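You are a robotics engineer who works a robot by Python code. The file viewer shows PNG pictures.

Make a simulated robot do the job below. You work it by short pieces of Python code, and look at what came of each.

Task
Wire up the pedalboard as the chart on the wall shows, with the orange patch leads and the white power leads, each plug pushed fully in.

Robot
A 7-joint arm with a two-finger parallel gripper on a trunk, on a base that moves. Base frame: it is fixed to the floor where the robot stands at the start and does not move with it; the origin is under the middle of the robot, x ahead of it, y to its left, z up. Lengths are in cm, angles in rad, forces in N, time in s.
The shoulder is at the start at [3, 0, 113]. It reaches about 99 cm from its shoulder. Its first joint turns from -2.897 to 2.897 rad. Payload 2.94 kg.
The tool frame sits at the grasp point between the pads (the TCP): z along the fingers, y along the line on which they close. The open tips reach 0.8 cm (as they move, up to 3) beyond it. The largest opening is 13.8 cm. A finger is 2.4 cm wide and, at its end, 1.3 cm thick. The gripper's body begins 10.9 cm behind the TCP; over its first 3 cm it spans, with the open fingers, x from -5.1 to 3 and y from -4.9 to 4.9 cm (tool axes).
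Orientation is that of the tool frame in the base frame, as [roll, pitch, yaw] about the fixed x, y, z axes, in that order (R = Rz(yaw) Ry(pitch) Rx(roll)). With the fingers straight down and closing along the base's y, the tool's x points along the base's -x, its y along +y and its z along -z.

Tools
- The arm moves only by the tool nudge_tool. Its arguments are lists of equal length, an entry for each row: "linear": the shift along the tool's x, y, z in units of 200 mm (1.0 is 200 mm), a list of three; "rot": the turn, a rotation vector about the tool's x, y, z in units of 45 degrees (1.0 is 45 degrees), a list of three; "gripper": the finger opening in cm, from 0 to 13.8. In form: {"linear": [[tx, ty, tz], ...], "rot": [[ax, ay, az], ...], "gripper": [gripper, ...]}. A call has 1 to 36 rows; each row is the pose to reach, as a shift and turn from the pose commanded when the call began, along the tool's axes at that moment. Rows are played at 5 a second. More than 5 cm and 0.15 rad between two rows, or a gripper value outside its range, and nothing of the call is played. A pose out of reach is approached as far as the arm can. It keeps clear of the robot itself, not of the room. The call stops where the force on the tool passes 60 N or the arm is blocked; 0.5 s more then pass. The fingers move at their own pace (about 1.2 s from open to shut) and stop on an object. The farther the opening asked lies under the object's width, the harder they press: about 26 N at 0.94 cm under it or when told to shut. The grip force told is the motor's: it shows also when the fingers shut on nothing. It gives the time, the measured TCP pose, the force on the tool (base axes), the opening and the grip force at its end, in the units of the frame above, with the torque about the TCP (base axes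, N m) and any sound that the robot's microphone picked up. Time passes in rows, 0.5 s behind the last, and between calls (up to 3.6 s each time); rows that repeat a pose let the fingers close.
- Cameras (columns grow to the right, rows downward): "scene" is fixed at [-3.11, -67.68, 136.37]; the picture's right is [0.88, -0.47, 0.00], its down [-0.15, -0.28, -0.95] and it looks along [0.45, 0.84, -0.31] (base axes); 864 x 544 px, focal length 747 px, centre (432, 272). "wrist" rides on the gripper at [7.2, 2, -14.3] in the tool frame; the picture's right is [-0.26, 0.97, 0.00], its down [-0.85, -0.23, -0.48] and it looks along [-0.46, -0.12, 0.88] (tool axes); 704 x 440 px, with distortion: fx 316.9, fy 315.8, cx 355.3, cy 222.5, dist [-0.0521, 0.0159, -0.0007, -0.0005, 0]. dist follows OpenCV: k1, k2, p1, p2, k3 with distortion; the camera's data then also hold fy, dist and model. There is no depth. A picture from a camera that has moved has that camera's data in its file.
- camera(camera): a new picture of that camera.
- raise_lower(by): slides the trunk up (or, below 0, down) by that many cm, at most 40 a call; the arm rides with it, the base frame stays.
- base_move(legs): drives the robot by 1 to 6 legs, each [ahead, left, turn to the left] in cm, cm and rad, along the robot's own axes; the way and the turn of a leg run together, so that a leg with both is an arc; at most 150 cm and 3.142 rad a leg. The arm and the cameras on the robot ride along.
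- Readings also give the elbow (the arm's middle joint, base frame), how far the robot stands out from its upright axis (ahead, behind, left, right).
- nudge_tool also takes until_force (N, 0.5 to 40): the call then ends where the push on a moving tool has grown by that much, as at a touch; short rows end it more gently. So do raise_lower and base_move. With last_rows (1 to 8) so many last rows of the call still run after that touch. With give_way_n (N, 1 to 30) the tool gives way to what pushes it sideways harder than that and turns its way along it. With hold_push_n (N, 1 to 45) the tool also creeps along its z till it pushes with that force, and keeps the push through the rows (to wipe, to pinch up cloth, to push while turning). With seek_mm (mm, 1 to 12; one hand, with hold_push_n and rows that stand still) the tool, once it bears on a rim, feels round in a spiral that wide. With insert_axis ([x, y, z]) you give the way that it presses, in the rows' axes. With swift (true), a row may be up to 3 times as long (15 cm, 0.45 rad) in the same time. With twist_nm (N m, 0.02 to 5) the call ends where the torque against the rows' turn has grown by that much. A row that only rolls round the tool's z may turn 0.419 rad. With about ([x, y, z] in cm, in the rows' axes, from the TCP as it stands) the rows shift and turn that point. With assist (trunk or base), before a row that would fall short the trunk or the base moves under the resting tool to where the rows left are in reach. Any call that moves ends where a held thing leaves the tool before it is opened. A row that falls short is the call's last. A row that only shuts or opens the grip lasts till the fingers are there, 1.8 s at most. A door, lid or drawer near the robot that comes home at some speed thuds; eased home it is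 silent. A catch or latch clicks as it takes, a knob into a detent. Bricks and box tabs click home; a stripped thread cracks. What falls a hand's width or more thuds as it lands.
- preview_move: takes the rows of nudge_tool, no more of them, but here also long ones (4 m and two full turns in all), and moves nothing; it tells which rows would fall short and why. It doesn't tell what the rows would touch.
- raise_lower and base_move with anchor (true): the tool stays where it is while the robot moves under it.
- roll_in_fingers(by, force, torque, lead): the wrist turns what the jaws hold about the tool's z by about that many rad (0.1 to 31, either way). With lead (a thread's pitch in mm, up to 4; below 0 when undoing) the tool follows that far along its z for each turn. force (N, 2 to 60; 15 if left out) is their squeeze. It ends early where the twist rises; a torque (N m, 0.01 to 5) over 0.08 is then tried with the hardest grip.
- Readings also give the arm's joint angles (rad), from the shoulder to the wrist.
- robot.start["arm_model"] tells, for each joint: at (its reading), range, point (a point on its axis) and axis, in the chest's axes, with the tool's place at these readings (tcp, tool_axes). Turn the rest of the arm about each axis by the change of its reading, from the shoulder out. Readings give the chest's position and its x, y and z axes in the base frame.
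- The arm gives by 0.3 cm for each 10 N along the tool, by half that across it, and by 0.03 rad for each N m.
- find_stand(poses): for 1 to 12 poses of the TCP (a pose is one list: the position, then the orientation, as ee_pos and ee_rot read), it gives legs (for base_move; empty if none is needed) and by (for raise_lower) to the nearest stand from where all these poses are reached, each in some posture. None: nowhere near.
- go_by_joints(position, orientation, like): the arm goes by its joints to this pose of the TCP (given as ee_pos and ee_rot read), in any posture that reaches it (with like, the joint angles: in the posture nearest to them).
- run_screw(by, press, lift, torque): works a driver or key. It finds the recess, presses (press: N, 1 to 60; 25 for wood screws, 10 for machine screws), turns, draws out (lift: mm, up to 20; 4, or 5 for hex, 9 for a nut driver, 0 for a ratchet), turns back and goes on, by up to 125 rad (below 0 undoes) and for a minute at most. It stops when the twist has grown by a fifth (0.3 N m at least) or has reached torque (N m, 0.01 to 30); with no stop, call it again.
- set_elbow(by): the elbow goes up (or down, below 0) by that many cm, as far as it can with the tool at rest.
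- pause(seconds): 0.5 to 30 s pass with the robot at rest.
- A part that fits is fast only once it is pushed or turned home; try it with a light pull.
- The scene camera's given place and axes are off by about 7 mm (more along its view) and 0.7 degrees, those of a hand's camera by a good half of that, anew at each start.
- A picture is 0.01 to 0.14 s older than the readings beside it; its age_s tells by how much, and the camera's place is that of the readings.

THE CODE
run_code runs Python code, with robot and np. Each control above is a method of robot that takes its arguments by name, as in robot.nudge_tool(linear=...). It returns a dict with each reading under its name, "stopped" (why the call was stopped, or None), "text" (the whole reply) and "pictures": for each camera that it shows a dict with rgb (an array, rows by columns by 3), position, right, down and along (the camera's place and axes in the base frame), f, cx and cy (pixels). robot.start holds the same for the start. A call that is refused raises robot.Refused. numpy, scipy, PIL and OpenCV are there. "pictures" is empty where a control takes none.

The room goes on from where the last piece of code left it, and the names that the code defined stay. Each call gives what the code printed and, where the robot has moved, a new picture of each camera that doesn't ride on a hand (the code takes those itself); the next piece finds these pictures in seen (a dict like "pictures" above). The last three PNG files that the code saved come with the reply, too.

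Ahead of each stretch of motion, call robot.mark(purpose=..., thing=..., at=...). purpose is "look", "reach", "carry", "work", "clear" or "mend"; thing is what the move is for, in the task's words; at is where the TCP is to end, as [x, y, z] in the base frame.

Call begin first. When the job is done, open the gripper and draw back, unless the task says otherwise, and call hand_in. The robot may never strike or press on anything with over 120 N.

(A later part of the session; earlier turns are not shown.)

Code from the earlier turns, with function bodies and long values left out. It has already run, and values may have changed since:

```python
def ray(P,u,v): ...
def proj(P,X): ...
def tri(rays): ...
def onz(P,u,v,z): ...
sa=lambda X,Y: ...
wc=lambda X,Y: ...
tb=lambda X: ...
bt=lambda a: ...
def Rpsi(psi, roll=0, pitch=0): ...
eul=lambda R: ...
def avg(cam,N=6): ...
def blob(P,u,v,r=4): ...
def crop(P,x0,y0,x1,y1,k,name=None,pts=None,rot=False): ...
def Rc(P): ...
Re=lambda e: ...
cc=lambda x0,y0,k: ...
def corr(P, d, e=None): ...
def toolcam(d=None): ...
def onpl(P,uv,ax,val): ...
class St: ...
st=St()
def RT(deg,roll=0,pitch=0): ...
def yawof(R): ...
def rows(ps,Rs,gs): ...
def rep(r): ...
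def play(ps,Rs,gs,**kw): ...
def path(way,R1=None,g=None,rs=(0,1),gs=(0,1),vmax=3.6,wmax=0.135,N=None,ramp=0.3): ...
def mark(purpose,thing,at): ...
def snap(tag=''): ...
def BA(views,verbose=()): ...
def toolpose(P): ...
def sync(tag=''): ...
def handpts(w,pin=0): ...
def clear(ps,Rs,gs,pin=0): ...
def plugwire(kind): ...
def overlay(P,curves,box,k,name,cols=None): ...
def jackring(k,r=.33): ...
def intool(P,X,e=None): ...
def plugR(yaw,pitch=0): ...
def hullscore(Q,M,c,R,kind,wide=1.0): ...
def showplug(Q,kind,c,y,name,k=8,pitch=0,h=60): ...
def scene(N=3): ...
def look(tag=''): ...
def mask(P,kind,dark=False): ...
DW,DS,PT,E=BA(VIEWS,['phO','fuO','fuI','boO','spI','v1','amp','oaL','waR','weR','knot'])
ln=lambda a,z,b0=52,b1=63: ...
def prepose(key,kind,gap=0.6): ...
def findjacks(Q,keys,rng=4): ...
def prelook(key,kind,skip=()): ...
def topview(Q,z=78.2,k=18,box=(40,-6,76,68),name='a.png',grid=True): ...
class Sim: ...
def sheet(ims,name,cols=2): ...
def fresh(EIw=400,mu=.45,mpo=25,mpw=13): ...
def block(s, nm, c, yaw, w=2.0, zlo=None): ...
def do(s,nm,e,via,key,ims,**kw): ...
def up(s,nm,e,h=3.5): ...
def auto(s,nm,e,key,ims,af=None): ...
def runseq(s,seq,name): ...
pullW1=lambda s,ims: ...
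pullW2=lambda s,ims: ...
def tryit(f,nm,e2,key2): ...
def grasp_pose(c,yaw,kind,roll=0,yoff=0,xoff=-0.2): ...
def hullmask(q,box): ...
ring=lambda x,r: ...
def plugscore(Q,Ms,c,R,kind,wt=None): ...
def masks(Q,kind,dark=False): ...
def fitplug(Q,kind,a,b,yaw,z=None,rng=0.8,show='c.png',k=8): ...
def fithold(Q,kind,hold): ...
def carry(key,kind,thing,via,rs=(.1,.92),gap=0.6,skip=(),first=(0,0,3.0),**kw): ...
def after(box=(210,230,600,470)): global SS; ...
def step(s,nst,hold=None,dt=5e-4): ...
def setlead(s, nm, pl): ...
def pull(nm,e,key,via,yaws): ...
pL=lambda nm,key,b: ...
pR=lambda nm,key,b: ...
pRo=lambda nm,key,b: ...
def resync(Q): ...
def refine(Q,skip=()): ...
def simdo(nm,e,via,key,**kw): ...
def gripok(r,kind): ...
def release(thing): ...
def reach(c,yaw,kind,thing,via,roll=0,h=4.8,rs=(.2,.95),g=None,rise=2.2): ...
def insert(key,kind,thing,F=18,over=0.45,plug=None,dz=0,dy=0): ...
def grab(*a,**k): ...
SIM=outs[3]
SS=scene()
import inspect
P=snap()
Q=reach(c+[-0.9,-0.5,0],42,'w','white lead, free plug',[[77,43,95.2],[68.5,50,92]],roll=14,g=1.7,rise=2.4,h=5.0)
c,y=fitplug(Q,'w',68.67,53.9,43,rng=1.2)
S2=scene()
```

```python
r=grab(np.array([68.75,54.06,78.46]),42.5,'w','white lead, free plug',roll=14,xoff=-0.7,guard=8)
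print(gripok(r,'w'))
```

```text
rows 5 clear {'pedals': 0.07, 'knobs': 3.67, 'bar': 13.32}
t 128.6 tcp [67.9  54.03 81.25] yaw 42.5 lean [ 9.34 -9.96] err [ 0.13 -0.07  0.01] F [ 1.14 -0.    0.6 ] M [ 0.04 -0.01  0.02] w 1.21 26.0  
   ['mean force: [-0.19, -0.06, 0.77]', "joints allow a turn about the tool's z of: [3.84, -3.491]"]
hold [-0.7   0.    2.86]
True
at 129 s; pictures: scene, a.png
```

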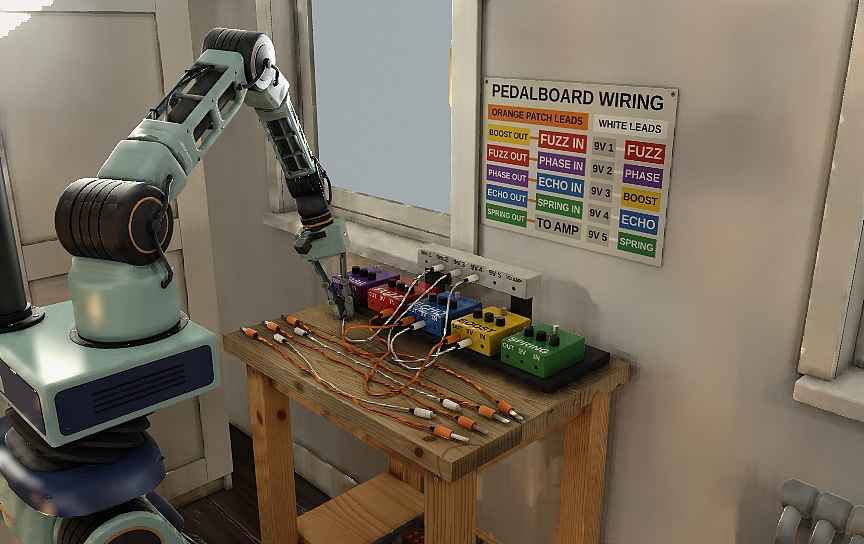

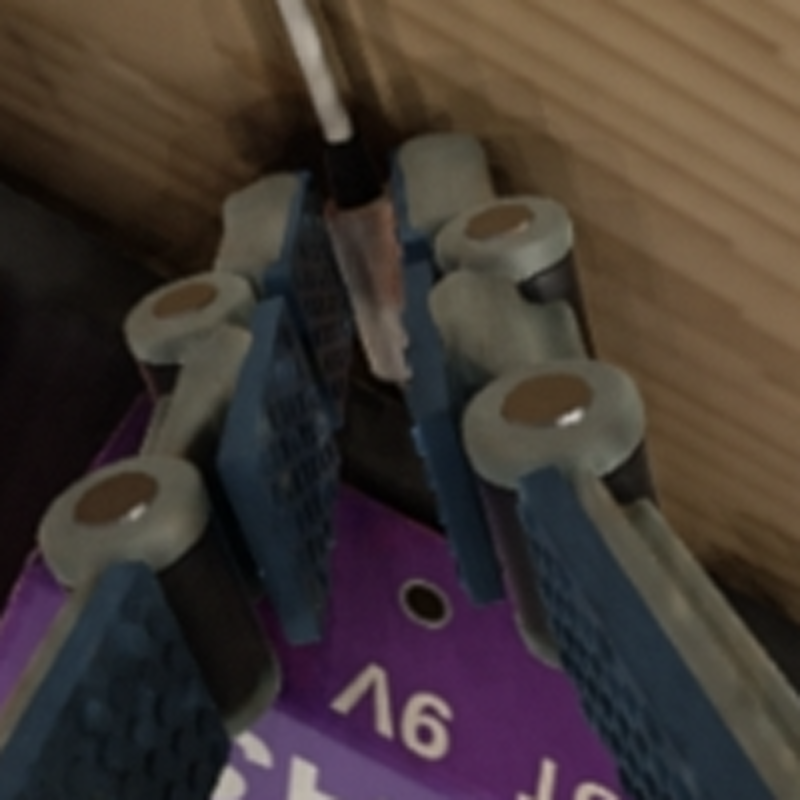

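```python
Q=carry('ph9','w','white plug to PHASE 9V',[[66.7,55.5,81.6]],first=(-0.7,0.1,1.4),rs=(.15,.9))
```

```text
rows 10 clear {'pedals': 0.27, 'knobs': 3.87, 'bar': 12.11}
t 130.9 tcp [67.34 56.67 84.68] yaw 0.1 lean [-0.4  -0.02] err [ 0.13 -0.05 -0.24] F [0.64 0.45 0.1 ] M [-0.01  0.02 -0.02] w 1.21 25.6  
   ["joints allow a turn about the tool's z of: [3.142, -4.014]"]
cam-cmd [ 0.04 -0.09 -0.27] ee-cmd [ 0.13 -0.05 -0.24]
jacks {'fuO': 0.1, 'fu9': 0.1, 'ecI': 0.1} shift [-0.02 -0.05 -0.01]
jack in tool [-3.63  0.09  2.65] hold [-0.7   0.    2.86] seen [-0.84 -0.01  2.86]
at 131 s; pictures: scene, c.png, b.png
```

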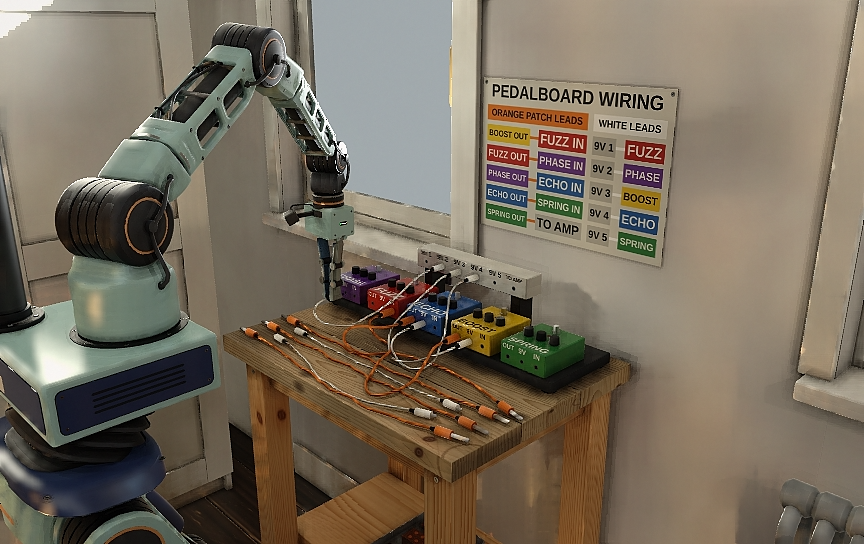

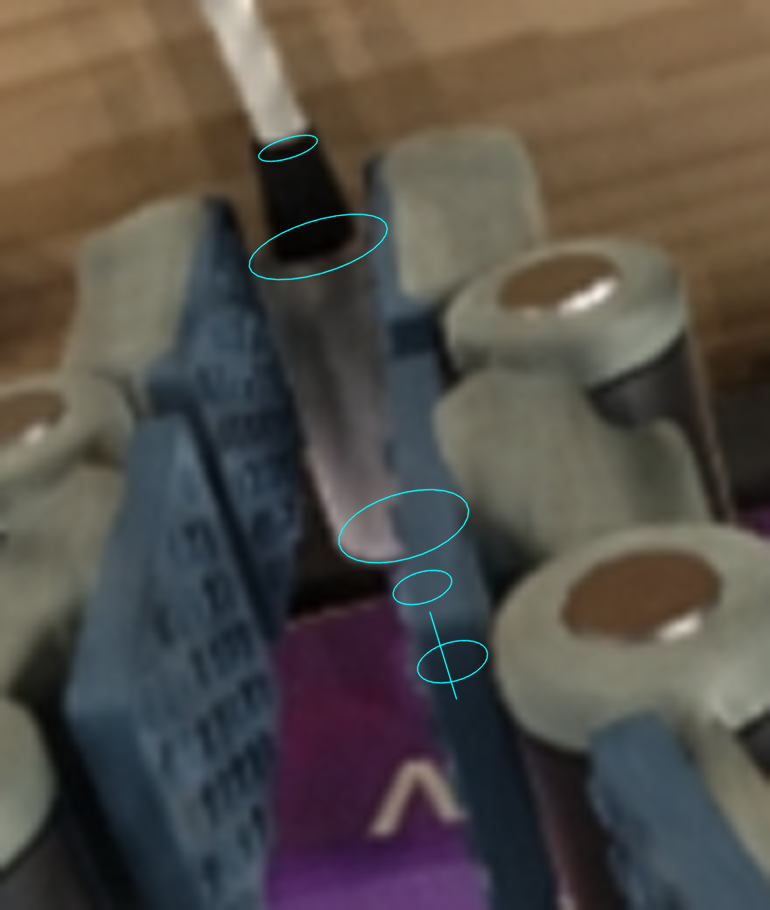

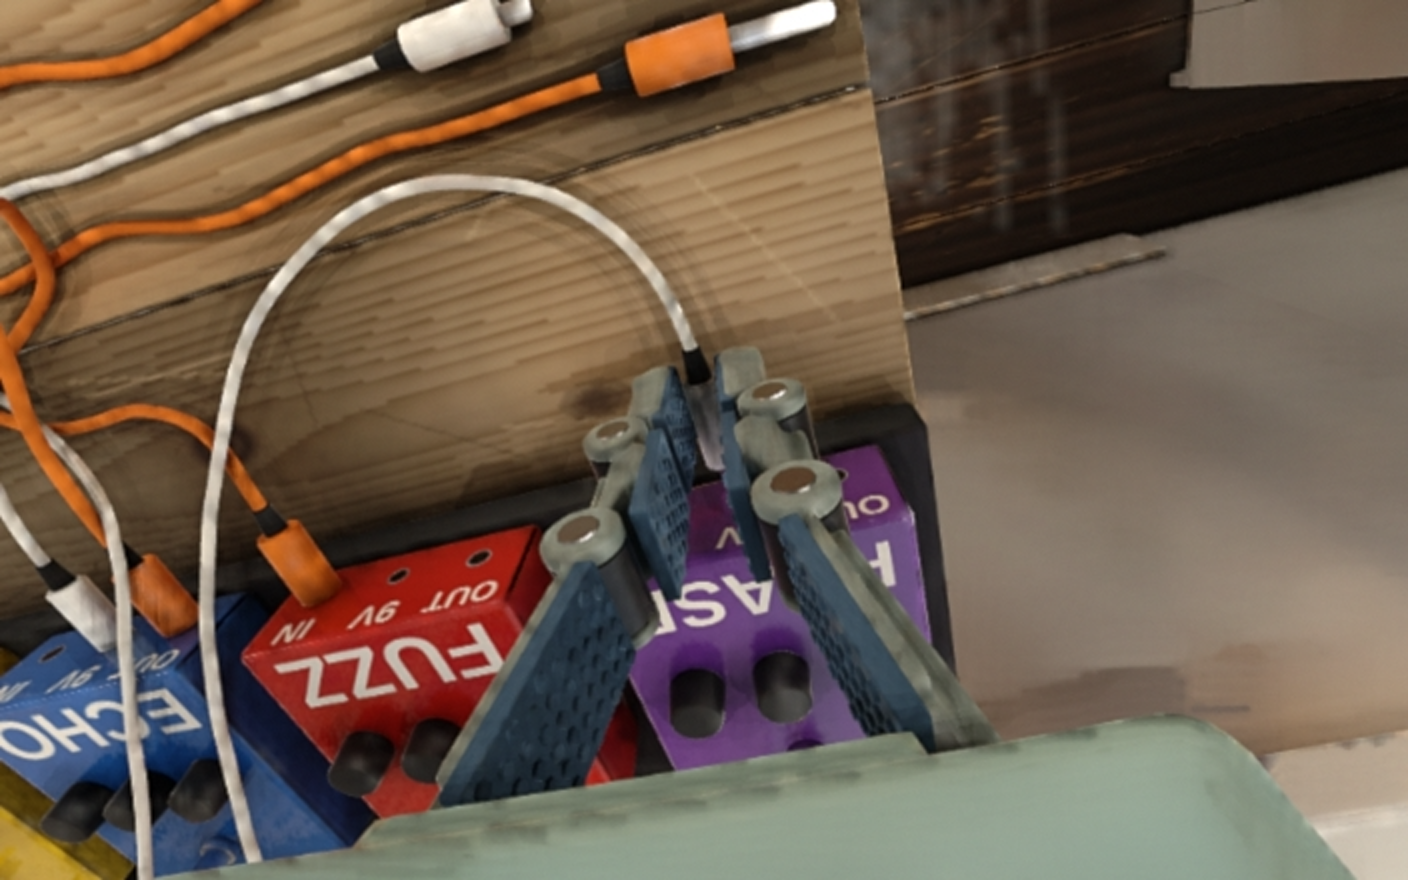

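```python
S2=scene()
pw=st.p+st.R@np.array([-0.8,0,2.86])
overlay(S2,[proj(S2,pw+w_@st.R.T) for w_ in plugwire('w')[:4]]+[proj(S2,jackring('ph9'))],(305,270,375,325),14,'a.png')
crop(S2,305,270,375,325,14,'b.png')
print(tb(st.p),tb(PT['ph9']))
```

```text
[67.24 56.62 84.73] [70.86 56.72 82.06]
at 131 s; pictures: a.png, b.png
```

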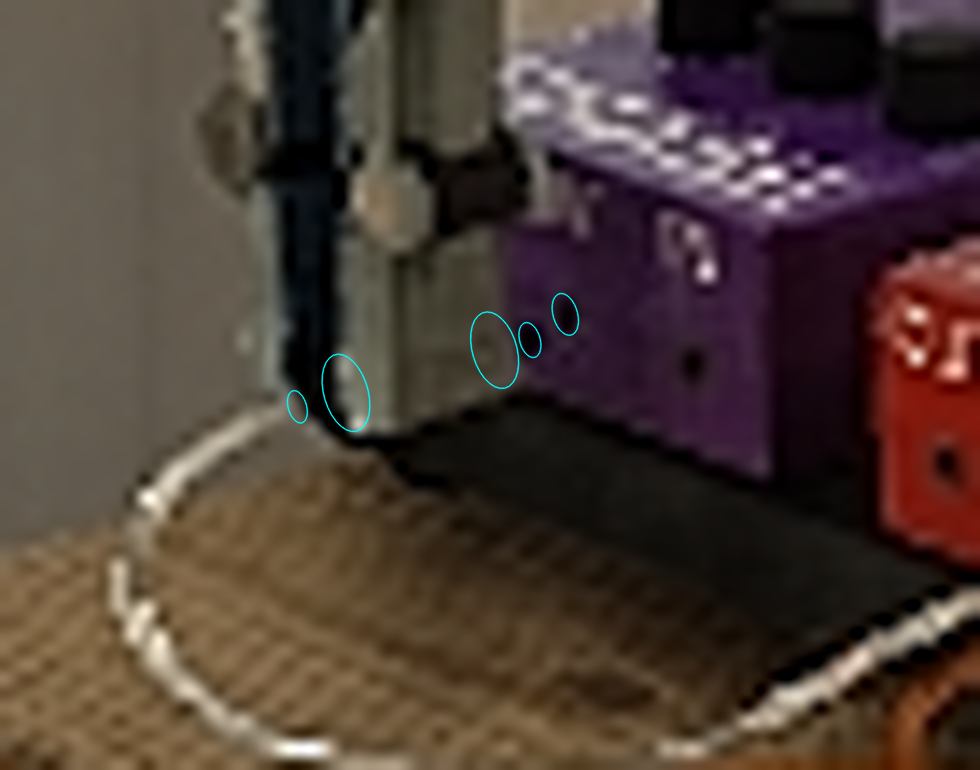

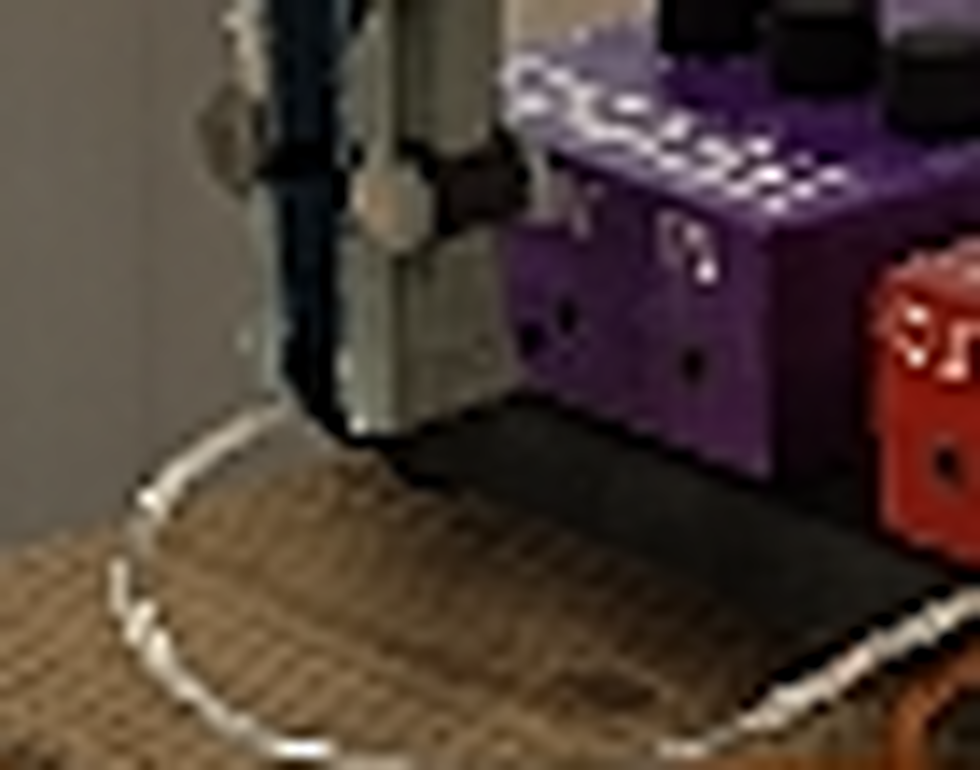

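```python
print(insert('ph9','w','white plug into PHASE 9V',plug=[-0.84,0,2.82])); after()
```

```text
travel 1.38 gap 0.43 side [-0.    0.1   0.15]
t 132.3 tcp [68.78 56.67 84.88] yaw 0.1 lean [-0.29 -0.09] err [-0.29 -0.05 -0.  ] F [-9.69 -0.57  2.3 ] M [-0.06  0.18 -0.02] w 1.17 25.6  
   ["joints allow a turn about the tool's z of: [2.967, -4.014]", 'heard: snap']
past home by 0.16
t 133.0 tcp [68.75 56.67 84.85] yaw 0.2 lean [0.52 0.15] err [ 0.28 -0.05 -0.03] F [ 3.08 -0.11 -3.1 ] M [0.02 0.05 0.  ] w 1.17 25.8  
   ["joints allow a turn about the tool's z of: [3.142, -4.014]"]
True
at 133 s; pictures: scene, c.png, a.png, b.png
```

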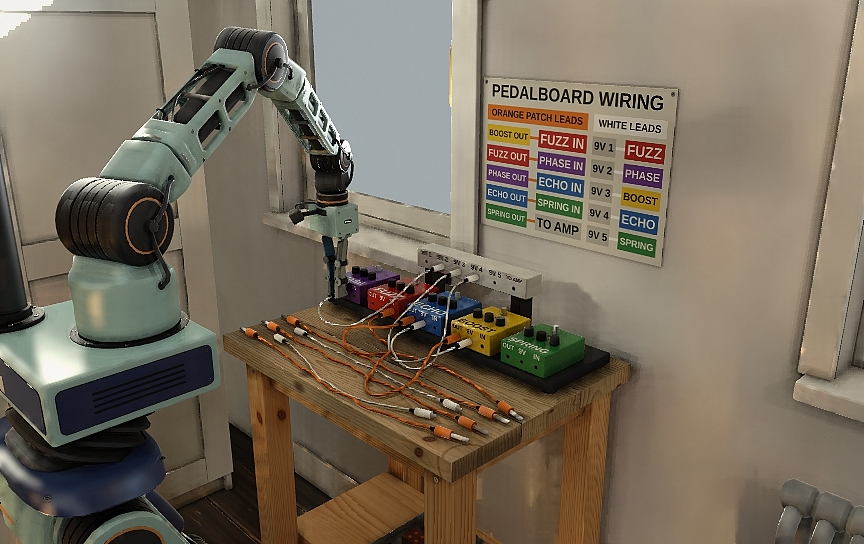

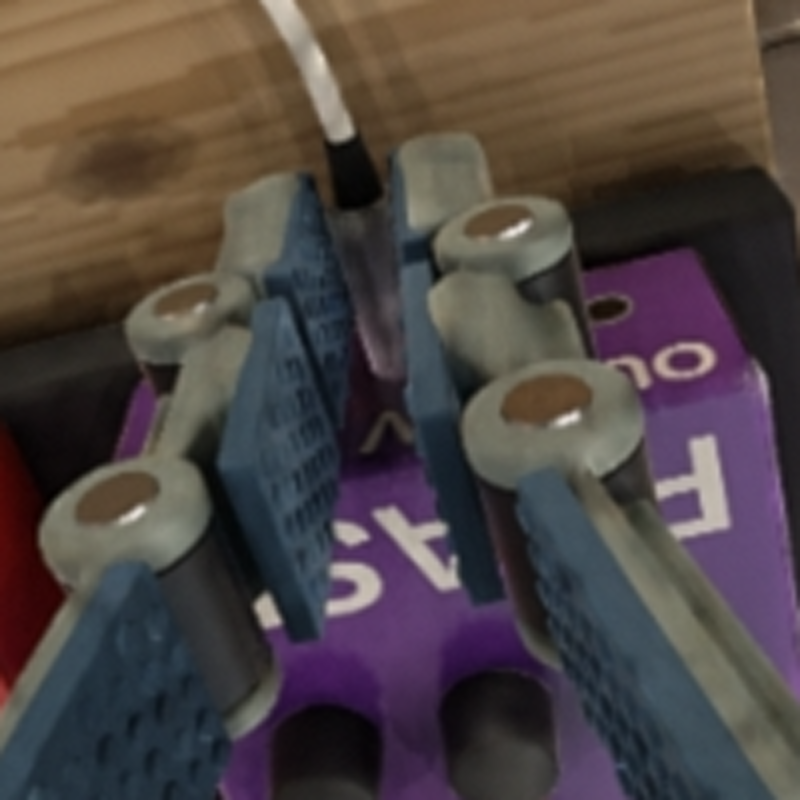

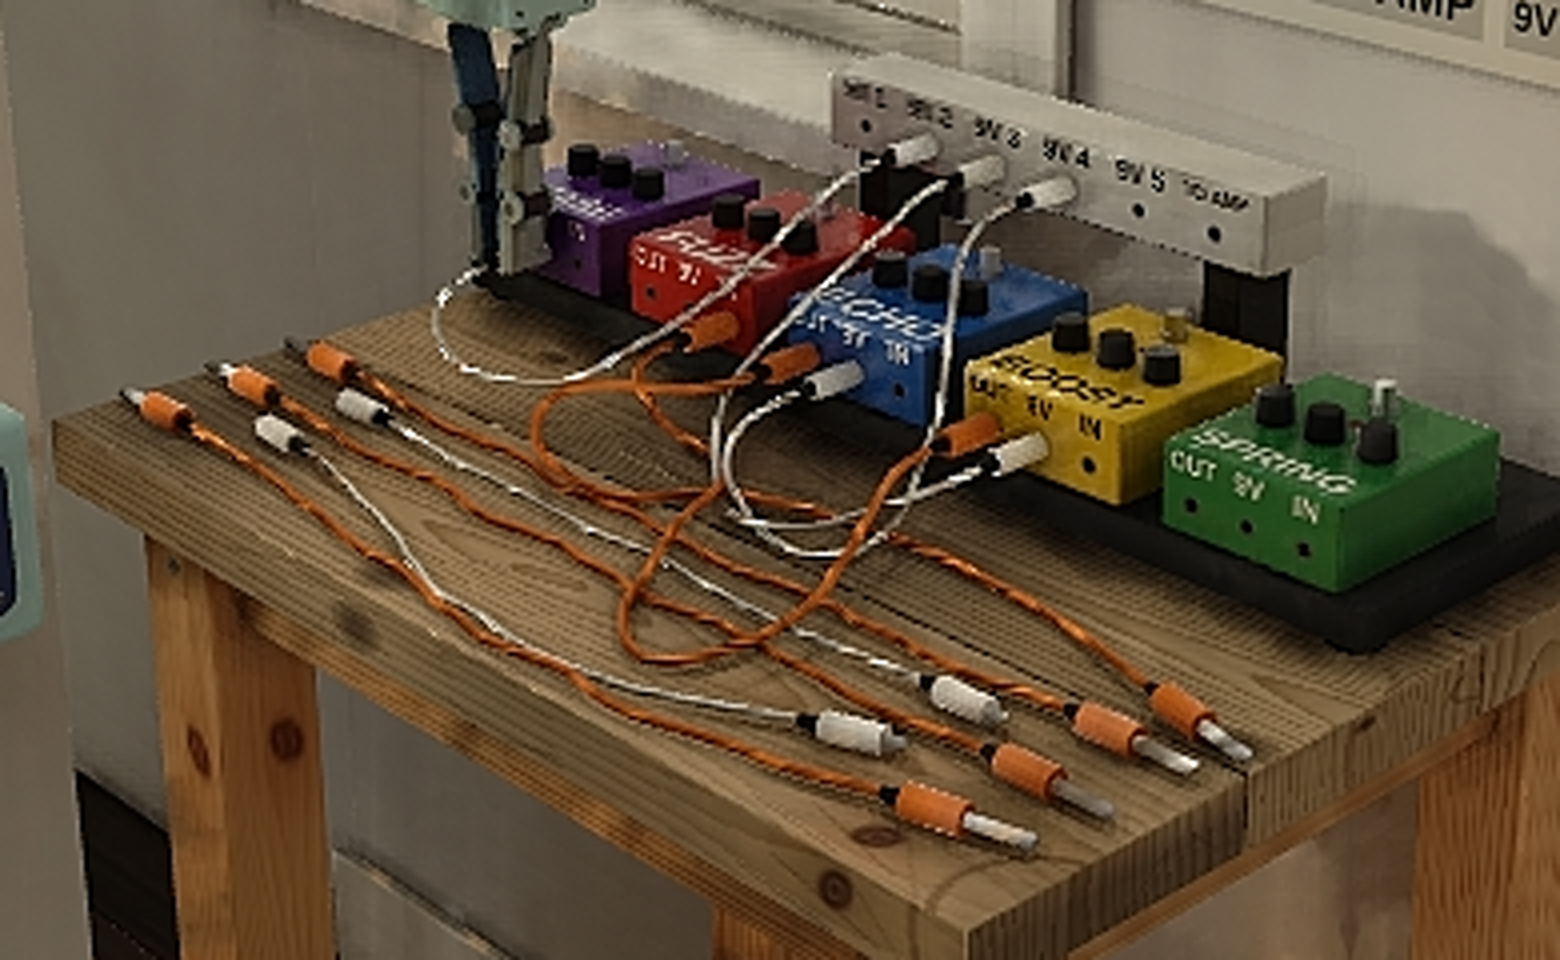

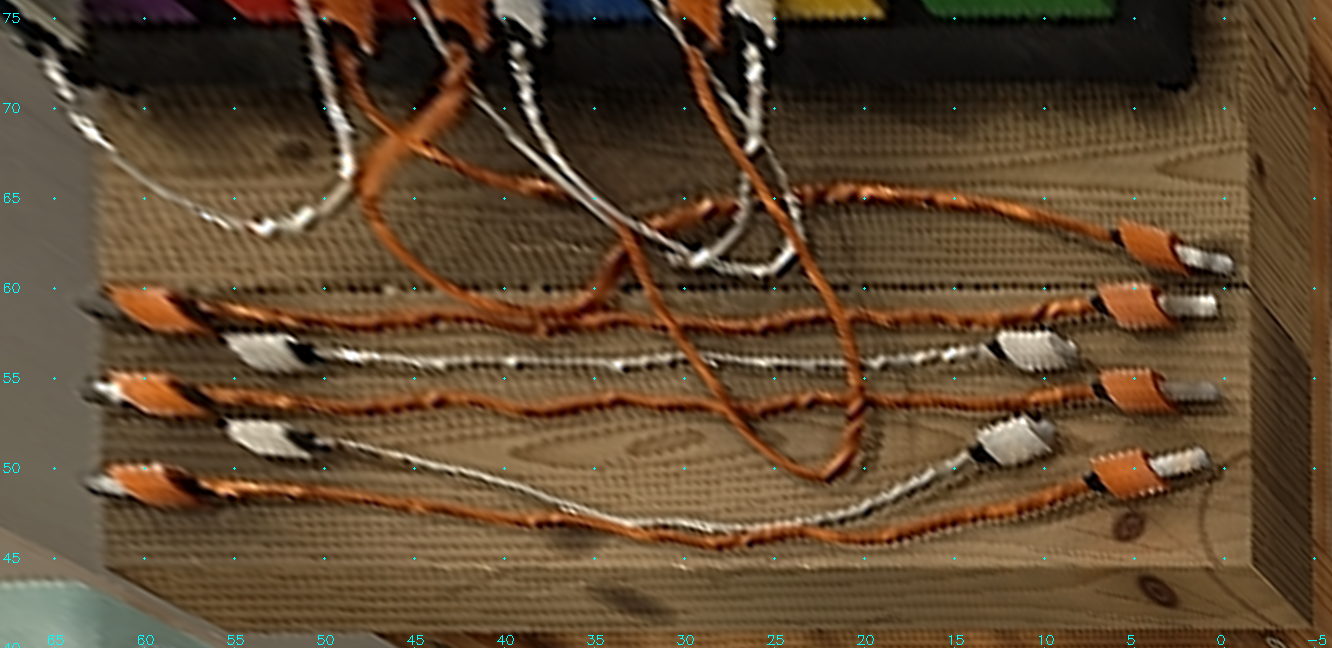

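```python
import time,copy
t0=time.time()
im=simdo('wa','R',[up(SIM,'wa','R',2),[66.7,55.5,81.6]],'ph9')
SIM.onscene(SS,(210,230,600,470),4,'c.png');print(time.time()-t0)
```

```text
wa R from [63.07 53.64 78.47] yaw 52 pitch 1 {} -> ph9 {} {} | other [81.75 39.51 89.22] yaw 0
7.521620273590088
at 133 s; pictures: c.png
```

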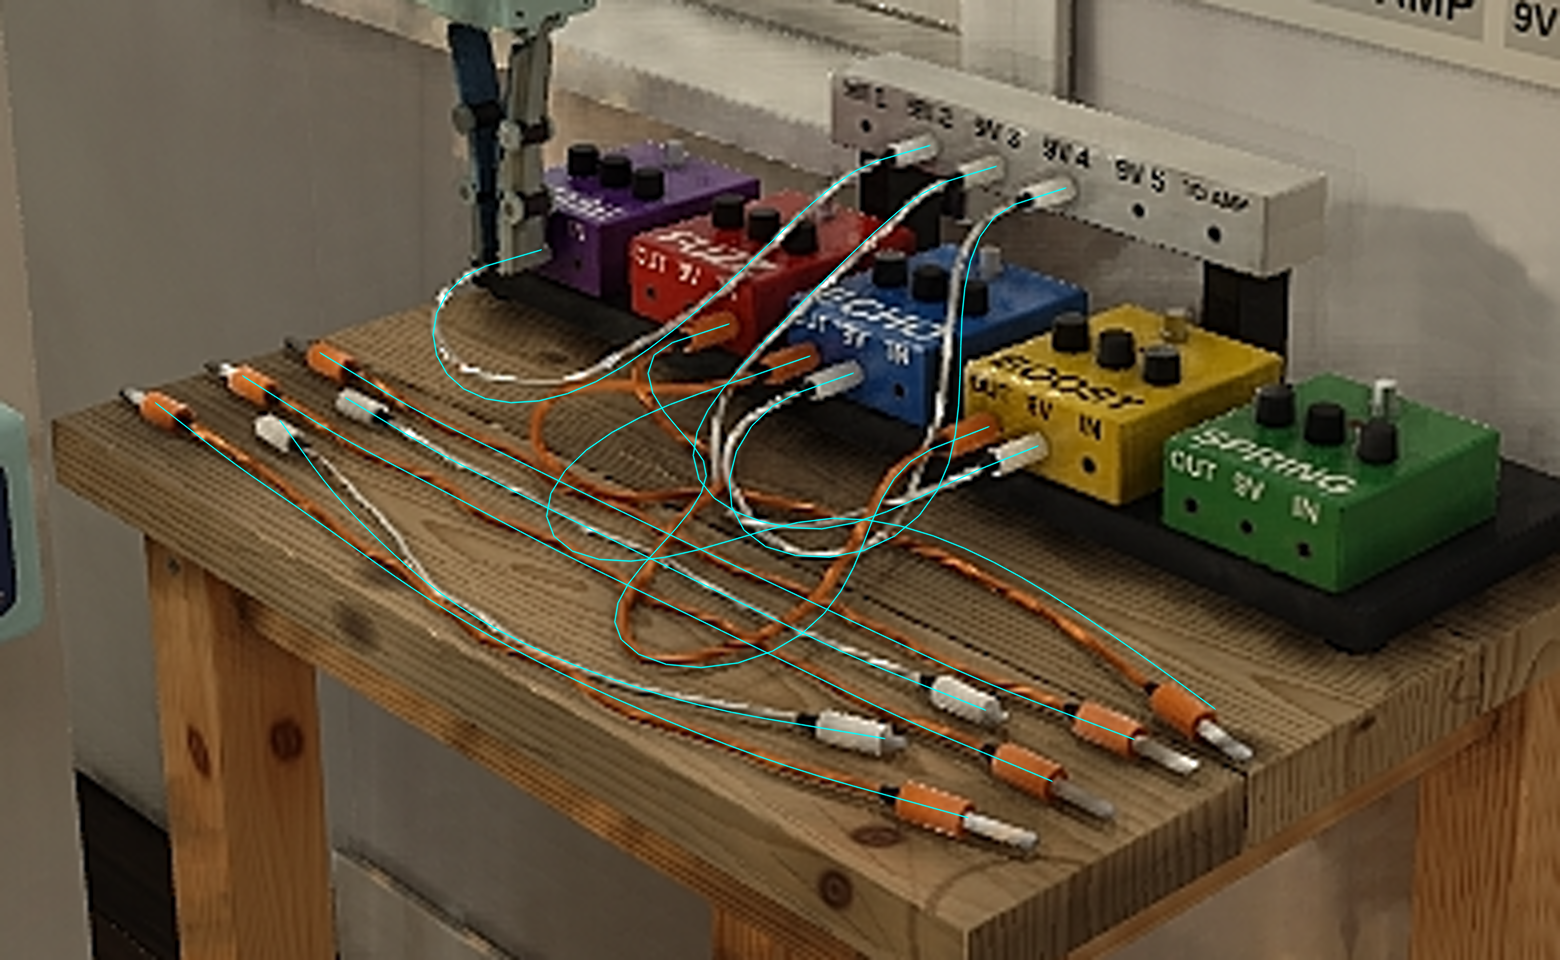

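```python
t0=time.time()
s1=runseq(copy.deepcopy(SIM),['oc R ecI','wd L fu9','wd R v1','wc R sp9','wc L v5','od R spO','od L amp','oe L phI','oe R fuO','oc L phO','ob R spI'],'a.png');print(time.time()-t0)
```

```text
oc R from [58.45  4.41 78.59] yaw -89 pitch 4 {} -> ecI {} {} | other [58.42 58.63 78.59] yaw 93
wd L from [51.72 52.21 78.49] yaw 74 pitch 4 {'od': (-2.1, -0.3)} -> fu9 {} {} | other [49.4  14.3  78.49] yaw -78
wd R from [49.4  14.3  78.49] yaw -78 pitch 4 {'oe': (-1.9, -0.4)} -> v1 {} {} | other [69.47 44.49 82.06] yaw -0
wc R from [56.13 10.23 78.49] yaw -86 pitch 4 {'od': (-2.3, -0.2)} -> sp9 {} {} | other [55.36 42.3  78.49] yaw 85
wc L from [55.36 42.3  78.49] yaw 85 pitch 4 {'oc': (-2.4, -0.4), 'od': (1.8, -0.4)} -> v5 {} {} | other [69.57  7.87 82.06] yaw -0
od R from [53.79  4.42 78.59] yaw -90 pitch 4 {} -> spO {'wc': (-1.8, -0.3)} {} | other [53.78 56.79 78.59] yaw 87
od L from [53.78 56.79 78.59] yaw 87 pitch 4 {} -> amp {} {} | other [69.56 10.98 82.06] yaw -0
oe L from [48.64 58.16 78.59] yaw 86 pitch 4 {} -> phI {} {} | other [48.67  8.85 78.59] yaw -93
oe R from [48.67  8.85 78.59] yaw -93 pitch 4 {} -> fuO {} {} | other [69.47 53.6  82.06] yaw -0
oc L from [58.48 58.5  78.59] yaw 83 pitch 4 {} -> phO {} {} | other [69.52 29.17 82.06] yaw -0
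ob R from [63.04  3.66 78.59] yaw -118 pitch 5 {} -> spI {} {} | other [69.49 35.36 82.06] yaw -0
77.2955276966095
at 133 s; pictures: a.png
```

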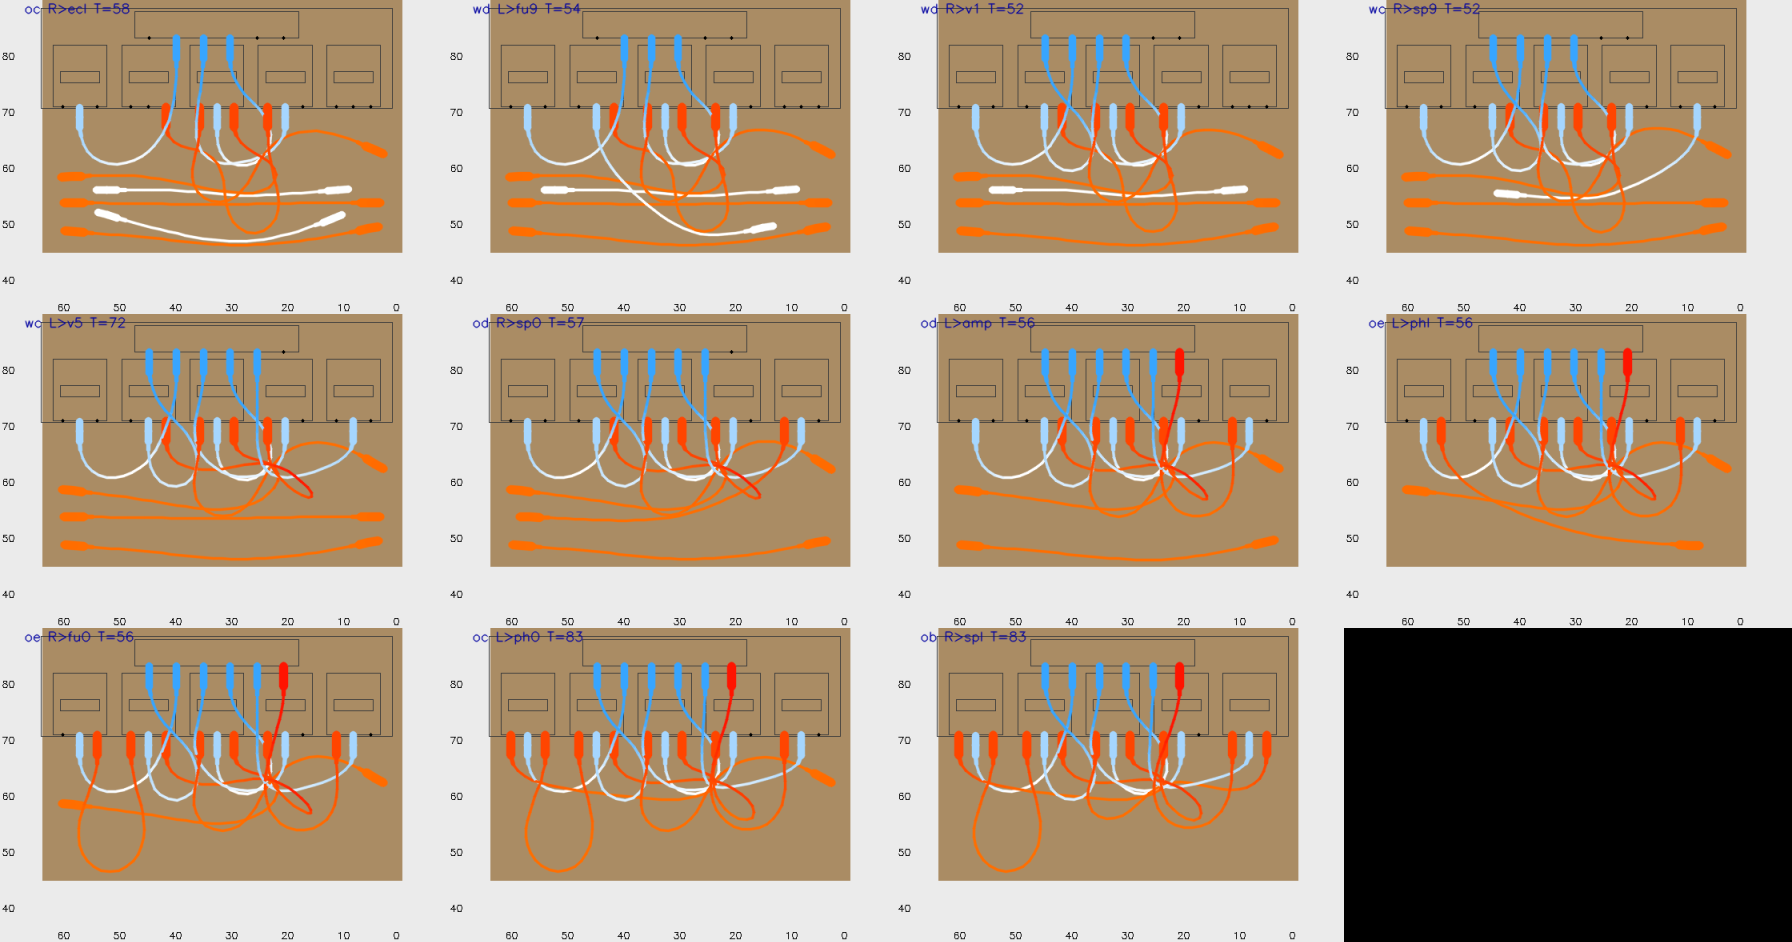

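```python
t0=time.time()
s2=runseq(copy.deepcopy(SIM),['wd L fu9','wd R v1','oc R ecI','wc L v5','wc R sp9','ob R spI','od R spO','od L amp','oe L phI','oe R fuO','oc L phO'],'a.png');print(time.time()-t0)
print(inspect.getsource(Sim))
```

```text
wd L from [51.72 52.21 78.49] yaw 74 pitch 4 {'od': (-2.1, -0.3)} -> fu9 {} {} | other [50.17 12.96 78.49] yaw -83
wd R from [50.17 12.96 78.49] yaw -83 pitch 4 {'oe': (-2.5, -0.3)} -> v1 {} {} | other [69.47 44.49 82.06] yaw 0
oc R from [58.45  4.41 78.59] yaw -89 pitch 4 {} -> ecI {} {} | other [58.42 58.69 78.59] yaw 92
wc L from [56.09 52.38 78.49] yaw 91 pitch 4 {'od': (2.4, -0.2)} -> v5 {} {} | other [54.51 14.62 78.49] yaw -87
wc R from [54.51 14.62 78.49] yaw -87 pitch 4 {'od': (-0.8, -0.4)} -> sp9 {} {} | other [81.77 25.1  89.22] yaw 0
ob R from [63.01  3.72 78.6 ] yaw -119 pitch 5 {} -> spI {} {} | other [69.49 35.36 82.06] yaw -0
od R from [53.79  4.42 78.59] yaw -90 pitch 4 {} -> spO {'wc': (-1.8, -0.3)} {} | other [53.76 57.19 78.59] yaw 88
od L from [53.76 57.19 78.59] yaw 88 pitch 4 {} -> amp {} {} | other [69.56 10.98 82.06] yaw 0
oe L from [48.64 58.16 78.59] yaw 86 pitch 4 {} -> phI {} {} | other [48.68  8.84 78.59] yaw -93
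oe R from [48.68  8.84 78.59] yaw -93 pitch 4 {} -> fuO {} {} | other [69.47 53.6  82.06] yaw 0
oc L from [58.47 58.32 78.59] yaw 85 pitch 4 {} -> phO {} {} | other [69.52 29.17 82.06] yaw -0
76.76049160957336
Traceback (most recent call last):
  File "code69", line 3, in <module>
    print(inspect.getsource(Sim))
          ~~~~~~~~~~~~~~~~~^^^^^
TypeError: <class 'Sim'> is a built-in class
at 133 s; pictures: a.png
```

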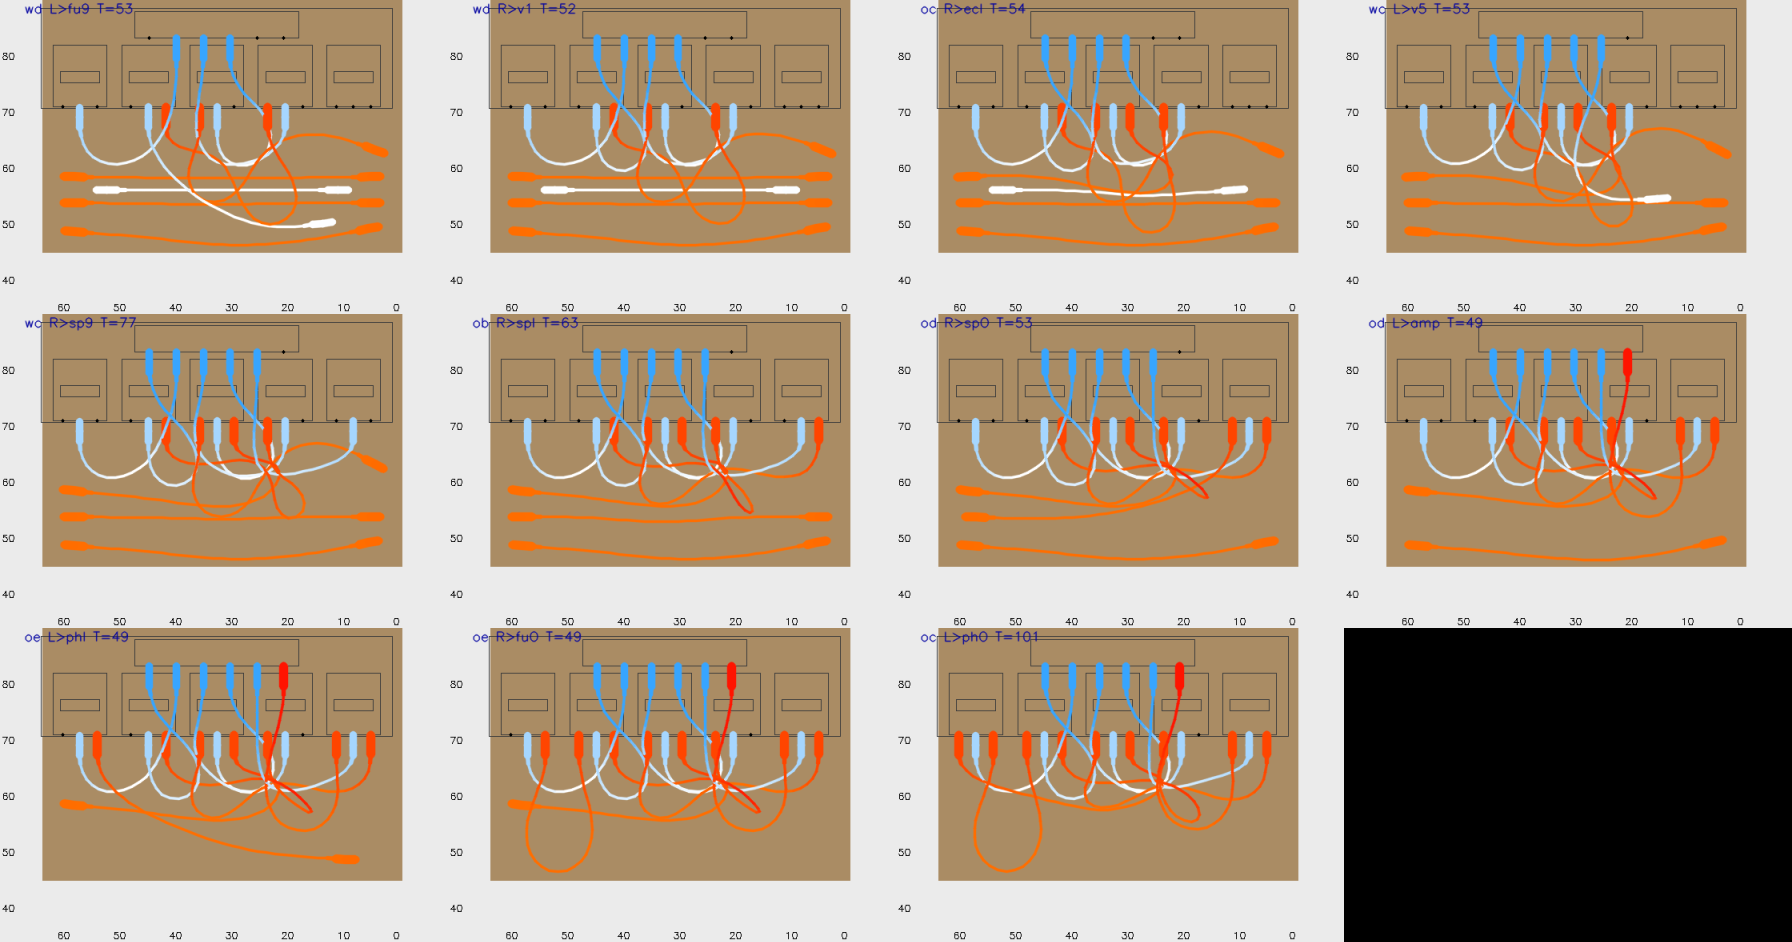

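```python
t0=time.time()
s3=runseq(copy.deepcopy(SIM),['wd L fu9','wd R v1','oc R ecI','wc R sp9','od R spO','od L amp','wc L v5','oe L phI','oe R fuO','oc L phO','ob R spI'],'a.png');print(time.time()-t0)
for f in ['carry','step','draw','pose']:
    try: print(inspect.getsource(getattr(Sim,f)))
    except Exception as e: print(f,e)
```

```text
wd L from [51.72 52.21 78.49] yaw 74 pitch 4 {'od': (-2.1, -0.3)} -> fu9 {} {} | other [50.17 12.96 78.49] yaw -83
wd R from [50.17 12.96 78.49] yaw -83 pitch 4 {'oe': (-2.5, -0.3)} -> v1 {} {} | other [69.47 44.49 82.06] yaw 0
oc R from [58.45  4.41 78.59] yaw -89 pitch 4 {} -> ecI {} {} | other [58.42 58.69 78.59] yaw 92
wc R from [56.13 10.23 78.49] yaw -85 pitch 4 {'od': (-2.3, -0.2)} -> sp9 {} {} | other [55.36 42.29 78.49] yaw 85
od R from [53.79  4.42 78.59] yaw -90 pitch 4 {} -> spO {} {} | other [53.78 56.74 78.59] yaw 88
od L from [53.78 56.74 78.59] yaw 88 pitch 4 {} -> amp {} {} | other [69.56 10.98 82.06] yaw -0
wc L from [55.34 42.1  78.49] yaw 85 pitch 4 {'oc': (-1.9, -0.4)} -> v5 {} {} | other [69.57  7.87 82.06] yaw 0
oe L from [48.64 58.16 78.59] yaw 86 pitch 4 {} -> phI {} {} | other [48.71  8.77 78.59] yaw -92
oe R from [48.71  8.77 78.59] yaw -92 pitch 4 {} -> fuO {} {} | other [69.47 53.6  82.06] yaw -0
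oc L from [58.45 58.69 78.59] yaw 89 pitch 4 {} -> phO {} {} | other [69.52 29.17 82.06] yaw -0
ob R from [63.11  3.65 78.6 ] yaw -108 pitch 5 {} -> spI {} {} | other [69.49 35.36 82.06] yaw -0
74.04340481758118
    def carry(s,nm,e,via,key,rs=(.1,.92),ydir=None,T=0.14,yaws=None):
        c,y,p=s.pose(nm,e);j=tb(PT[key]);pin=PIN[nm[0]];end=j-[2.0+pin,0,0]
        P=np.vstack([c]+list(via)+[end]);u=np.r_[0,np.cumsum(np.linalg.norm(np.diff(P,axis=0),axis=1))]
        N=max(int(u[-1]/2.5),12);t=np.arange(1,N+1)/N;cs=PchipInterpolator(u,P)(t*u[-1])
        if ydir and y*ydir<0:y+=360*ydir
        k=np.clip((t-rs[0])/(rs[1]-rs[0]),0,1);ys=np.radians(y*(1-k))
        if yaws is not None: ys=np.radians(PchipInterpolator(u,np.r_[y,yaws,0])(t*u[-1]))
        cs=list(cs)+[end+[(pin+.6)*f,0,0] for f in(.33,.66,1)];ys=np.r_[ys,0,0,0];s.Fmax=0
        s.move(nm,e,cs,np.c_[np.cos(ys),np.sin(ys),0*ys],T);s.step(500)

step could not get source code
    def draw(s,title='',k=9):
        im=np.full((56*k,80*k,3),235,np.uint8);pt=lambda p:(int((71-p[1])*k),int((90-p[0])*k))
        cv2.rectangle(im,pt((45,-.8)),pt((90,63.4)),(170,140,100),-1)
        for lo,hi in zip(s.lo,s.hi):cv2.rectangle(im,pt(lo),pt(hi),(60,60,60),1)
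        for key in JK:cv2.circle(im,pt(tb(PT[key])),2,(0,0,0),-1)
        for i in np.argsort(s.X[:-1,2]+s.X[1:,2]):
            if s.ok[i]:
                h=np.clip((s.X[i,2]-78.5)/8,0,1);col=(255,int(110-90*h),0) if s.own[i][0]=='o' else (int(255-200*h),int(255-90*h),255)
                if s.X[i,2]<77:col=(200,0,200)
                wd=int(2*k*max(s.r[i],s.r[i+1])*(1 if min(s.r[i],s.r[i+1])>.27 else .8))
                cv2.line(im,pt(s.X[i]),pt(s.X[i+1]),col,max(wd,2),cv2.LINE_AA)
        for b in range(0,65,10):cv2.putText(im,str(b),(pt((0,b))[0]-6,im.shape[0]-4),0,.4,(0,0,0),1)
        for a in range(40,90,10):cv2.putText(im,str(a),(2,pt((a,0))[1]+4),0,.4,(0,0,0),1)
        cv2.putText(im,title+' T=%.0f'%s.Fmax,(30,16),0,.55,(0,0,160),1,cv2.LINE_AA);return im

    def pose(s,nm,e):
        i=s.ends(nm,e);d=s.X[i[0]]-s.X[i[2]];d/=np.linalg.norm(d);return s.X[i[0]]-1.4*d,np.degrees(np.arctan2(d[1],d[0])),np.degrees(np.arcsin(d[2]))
at 133 s; pictures: a.png
```

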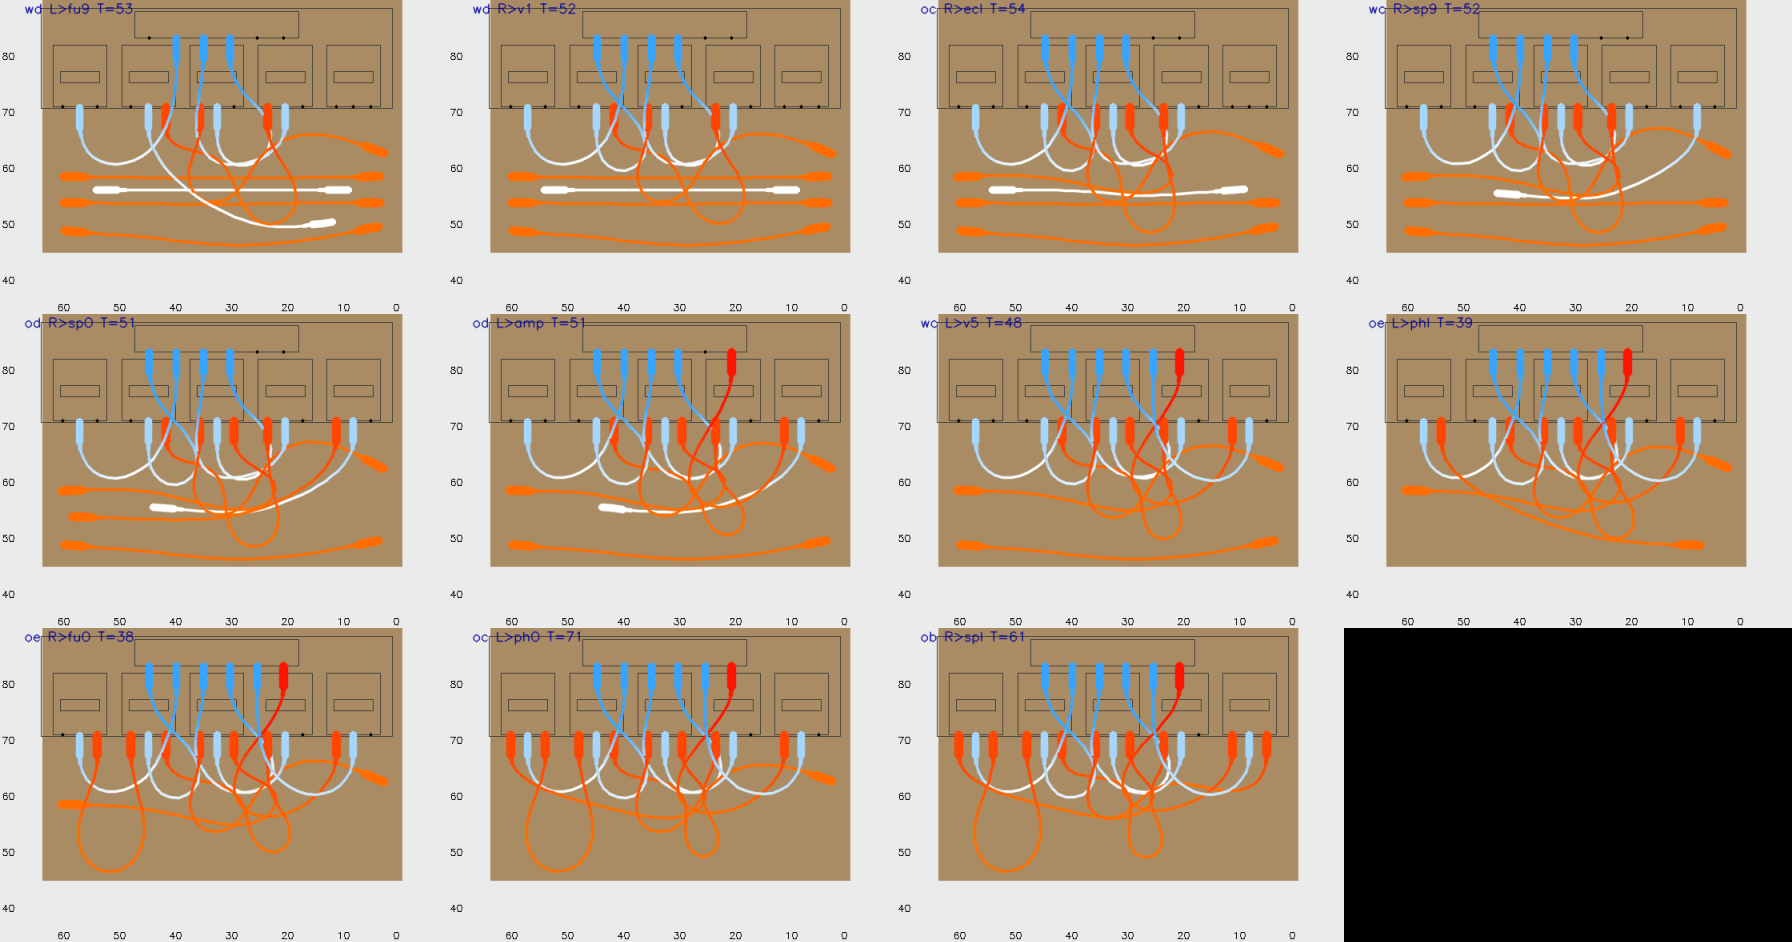

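```python
c,y=fitplug(SS,'w',51.55,52.3,80,show=None)
release('white plug in PHASE 9V')
Q=reach(c,y,'w','front white lead, left plug',[[61,55,89]],roll=6,g=1.62,rise=2.4)
c,y=fitplug(Q,'w',c[0],c[1],y)
```

```text
plug [51.3  52.2  78.46] yaw 86.1 score 16
t 133.7 tcp [68.58 56.75 85.02] yaw 0.2 lean [0.52 0.15] err [-0.    0.04  0.14] F [-0.25 -0.55  1.  ] M [ 0.03  0.03 -0.01] w 1.96 0.1  
   ["joints allow a turn about the tool's z of: [3.142, -4.014]"]
rows 18 clear {'pedals': 0.85, 'knobs': 4.21, 'bar': 10.95}
t 137.6 tcp [51.08 51.97 85.94] yaw 86.2 lean [ 6.03 -0.4 ] err [ 0.07 -0.05  0.03] F [ 0.2  1.5 -0.2] M [-0.02 -0.   -0.01] w 1.6 0.0  
   ["joints allow a turn about the tool's z of: [4.887, -3.142]"]
cam-cmd [0.13 0.18 0.04] ee-cmd [ 0.07 -0.05  0.03]
jacks {'phO': 0.3, 'phI': 0.1, 'fuO': 0.2, 'fu9': 0.3} shift [-0.05 -0.07  0.01]
plug [51.37 52.31 78.46] yaw 85.3 score 168
at 138 s; pictures: scene, b.png, c.png
```

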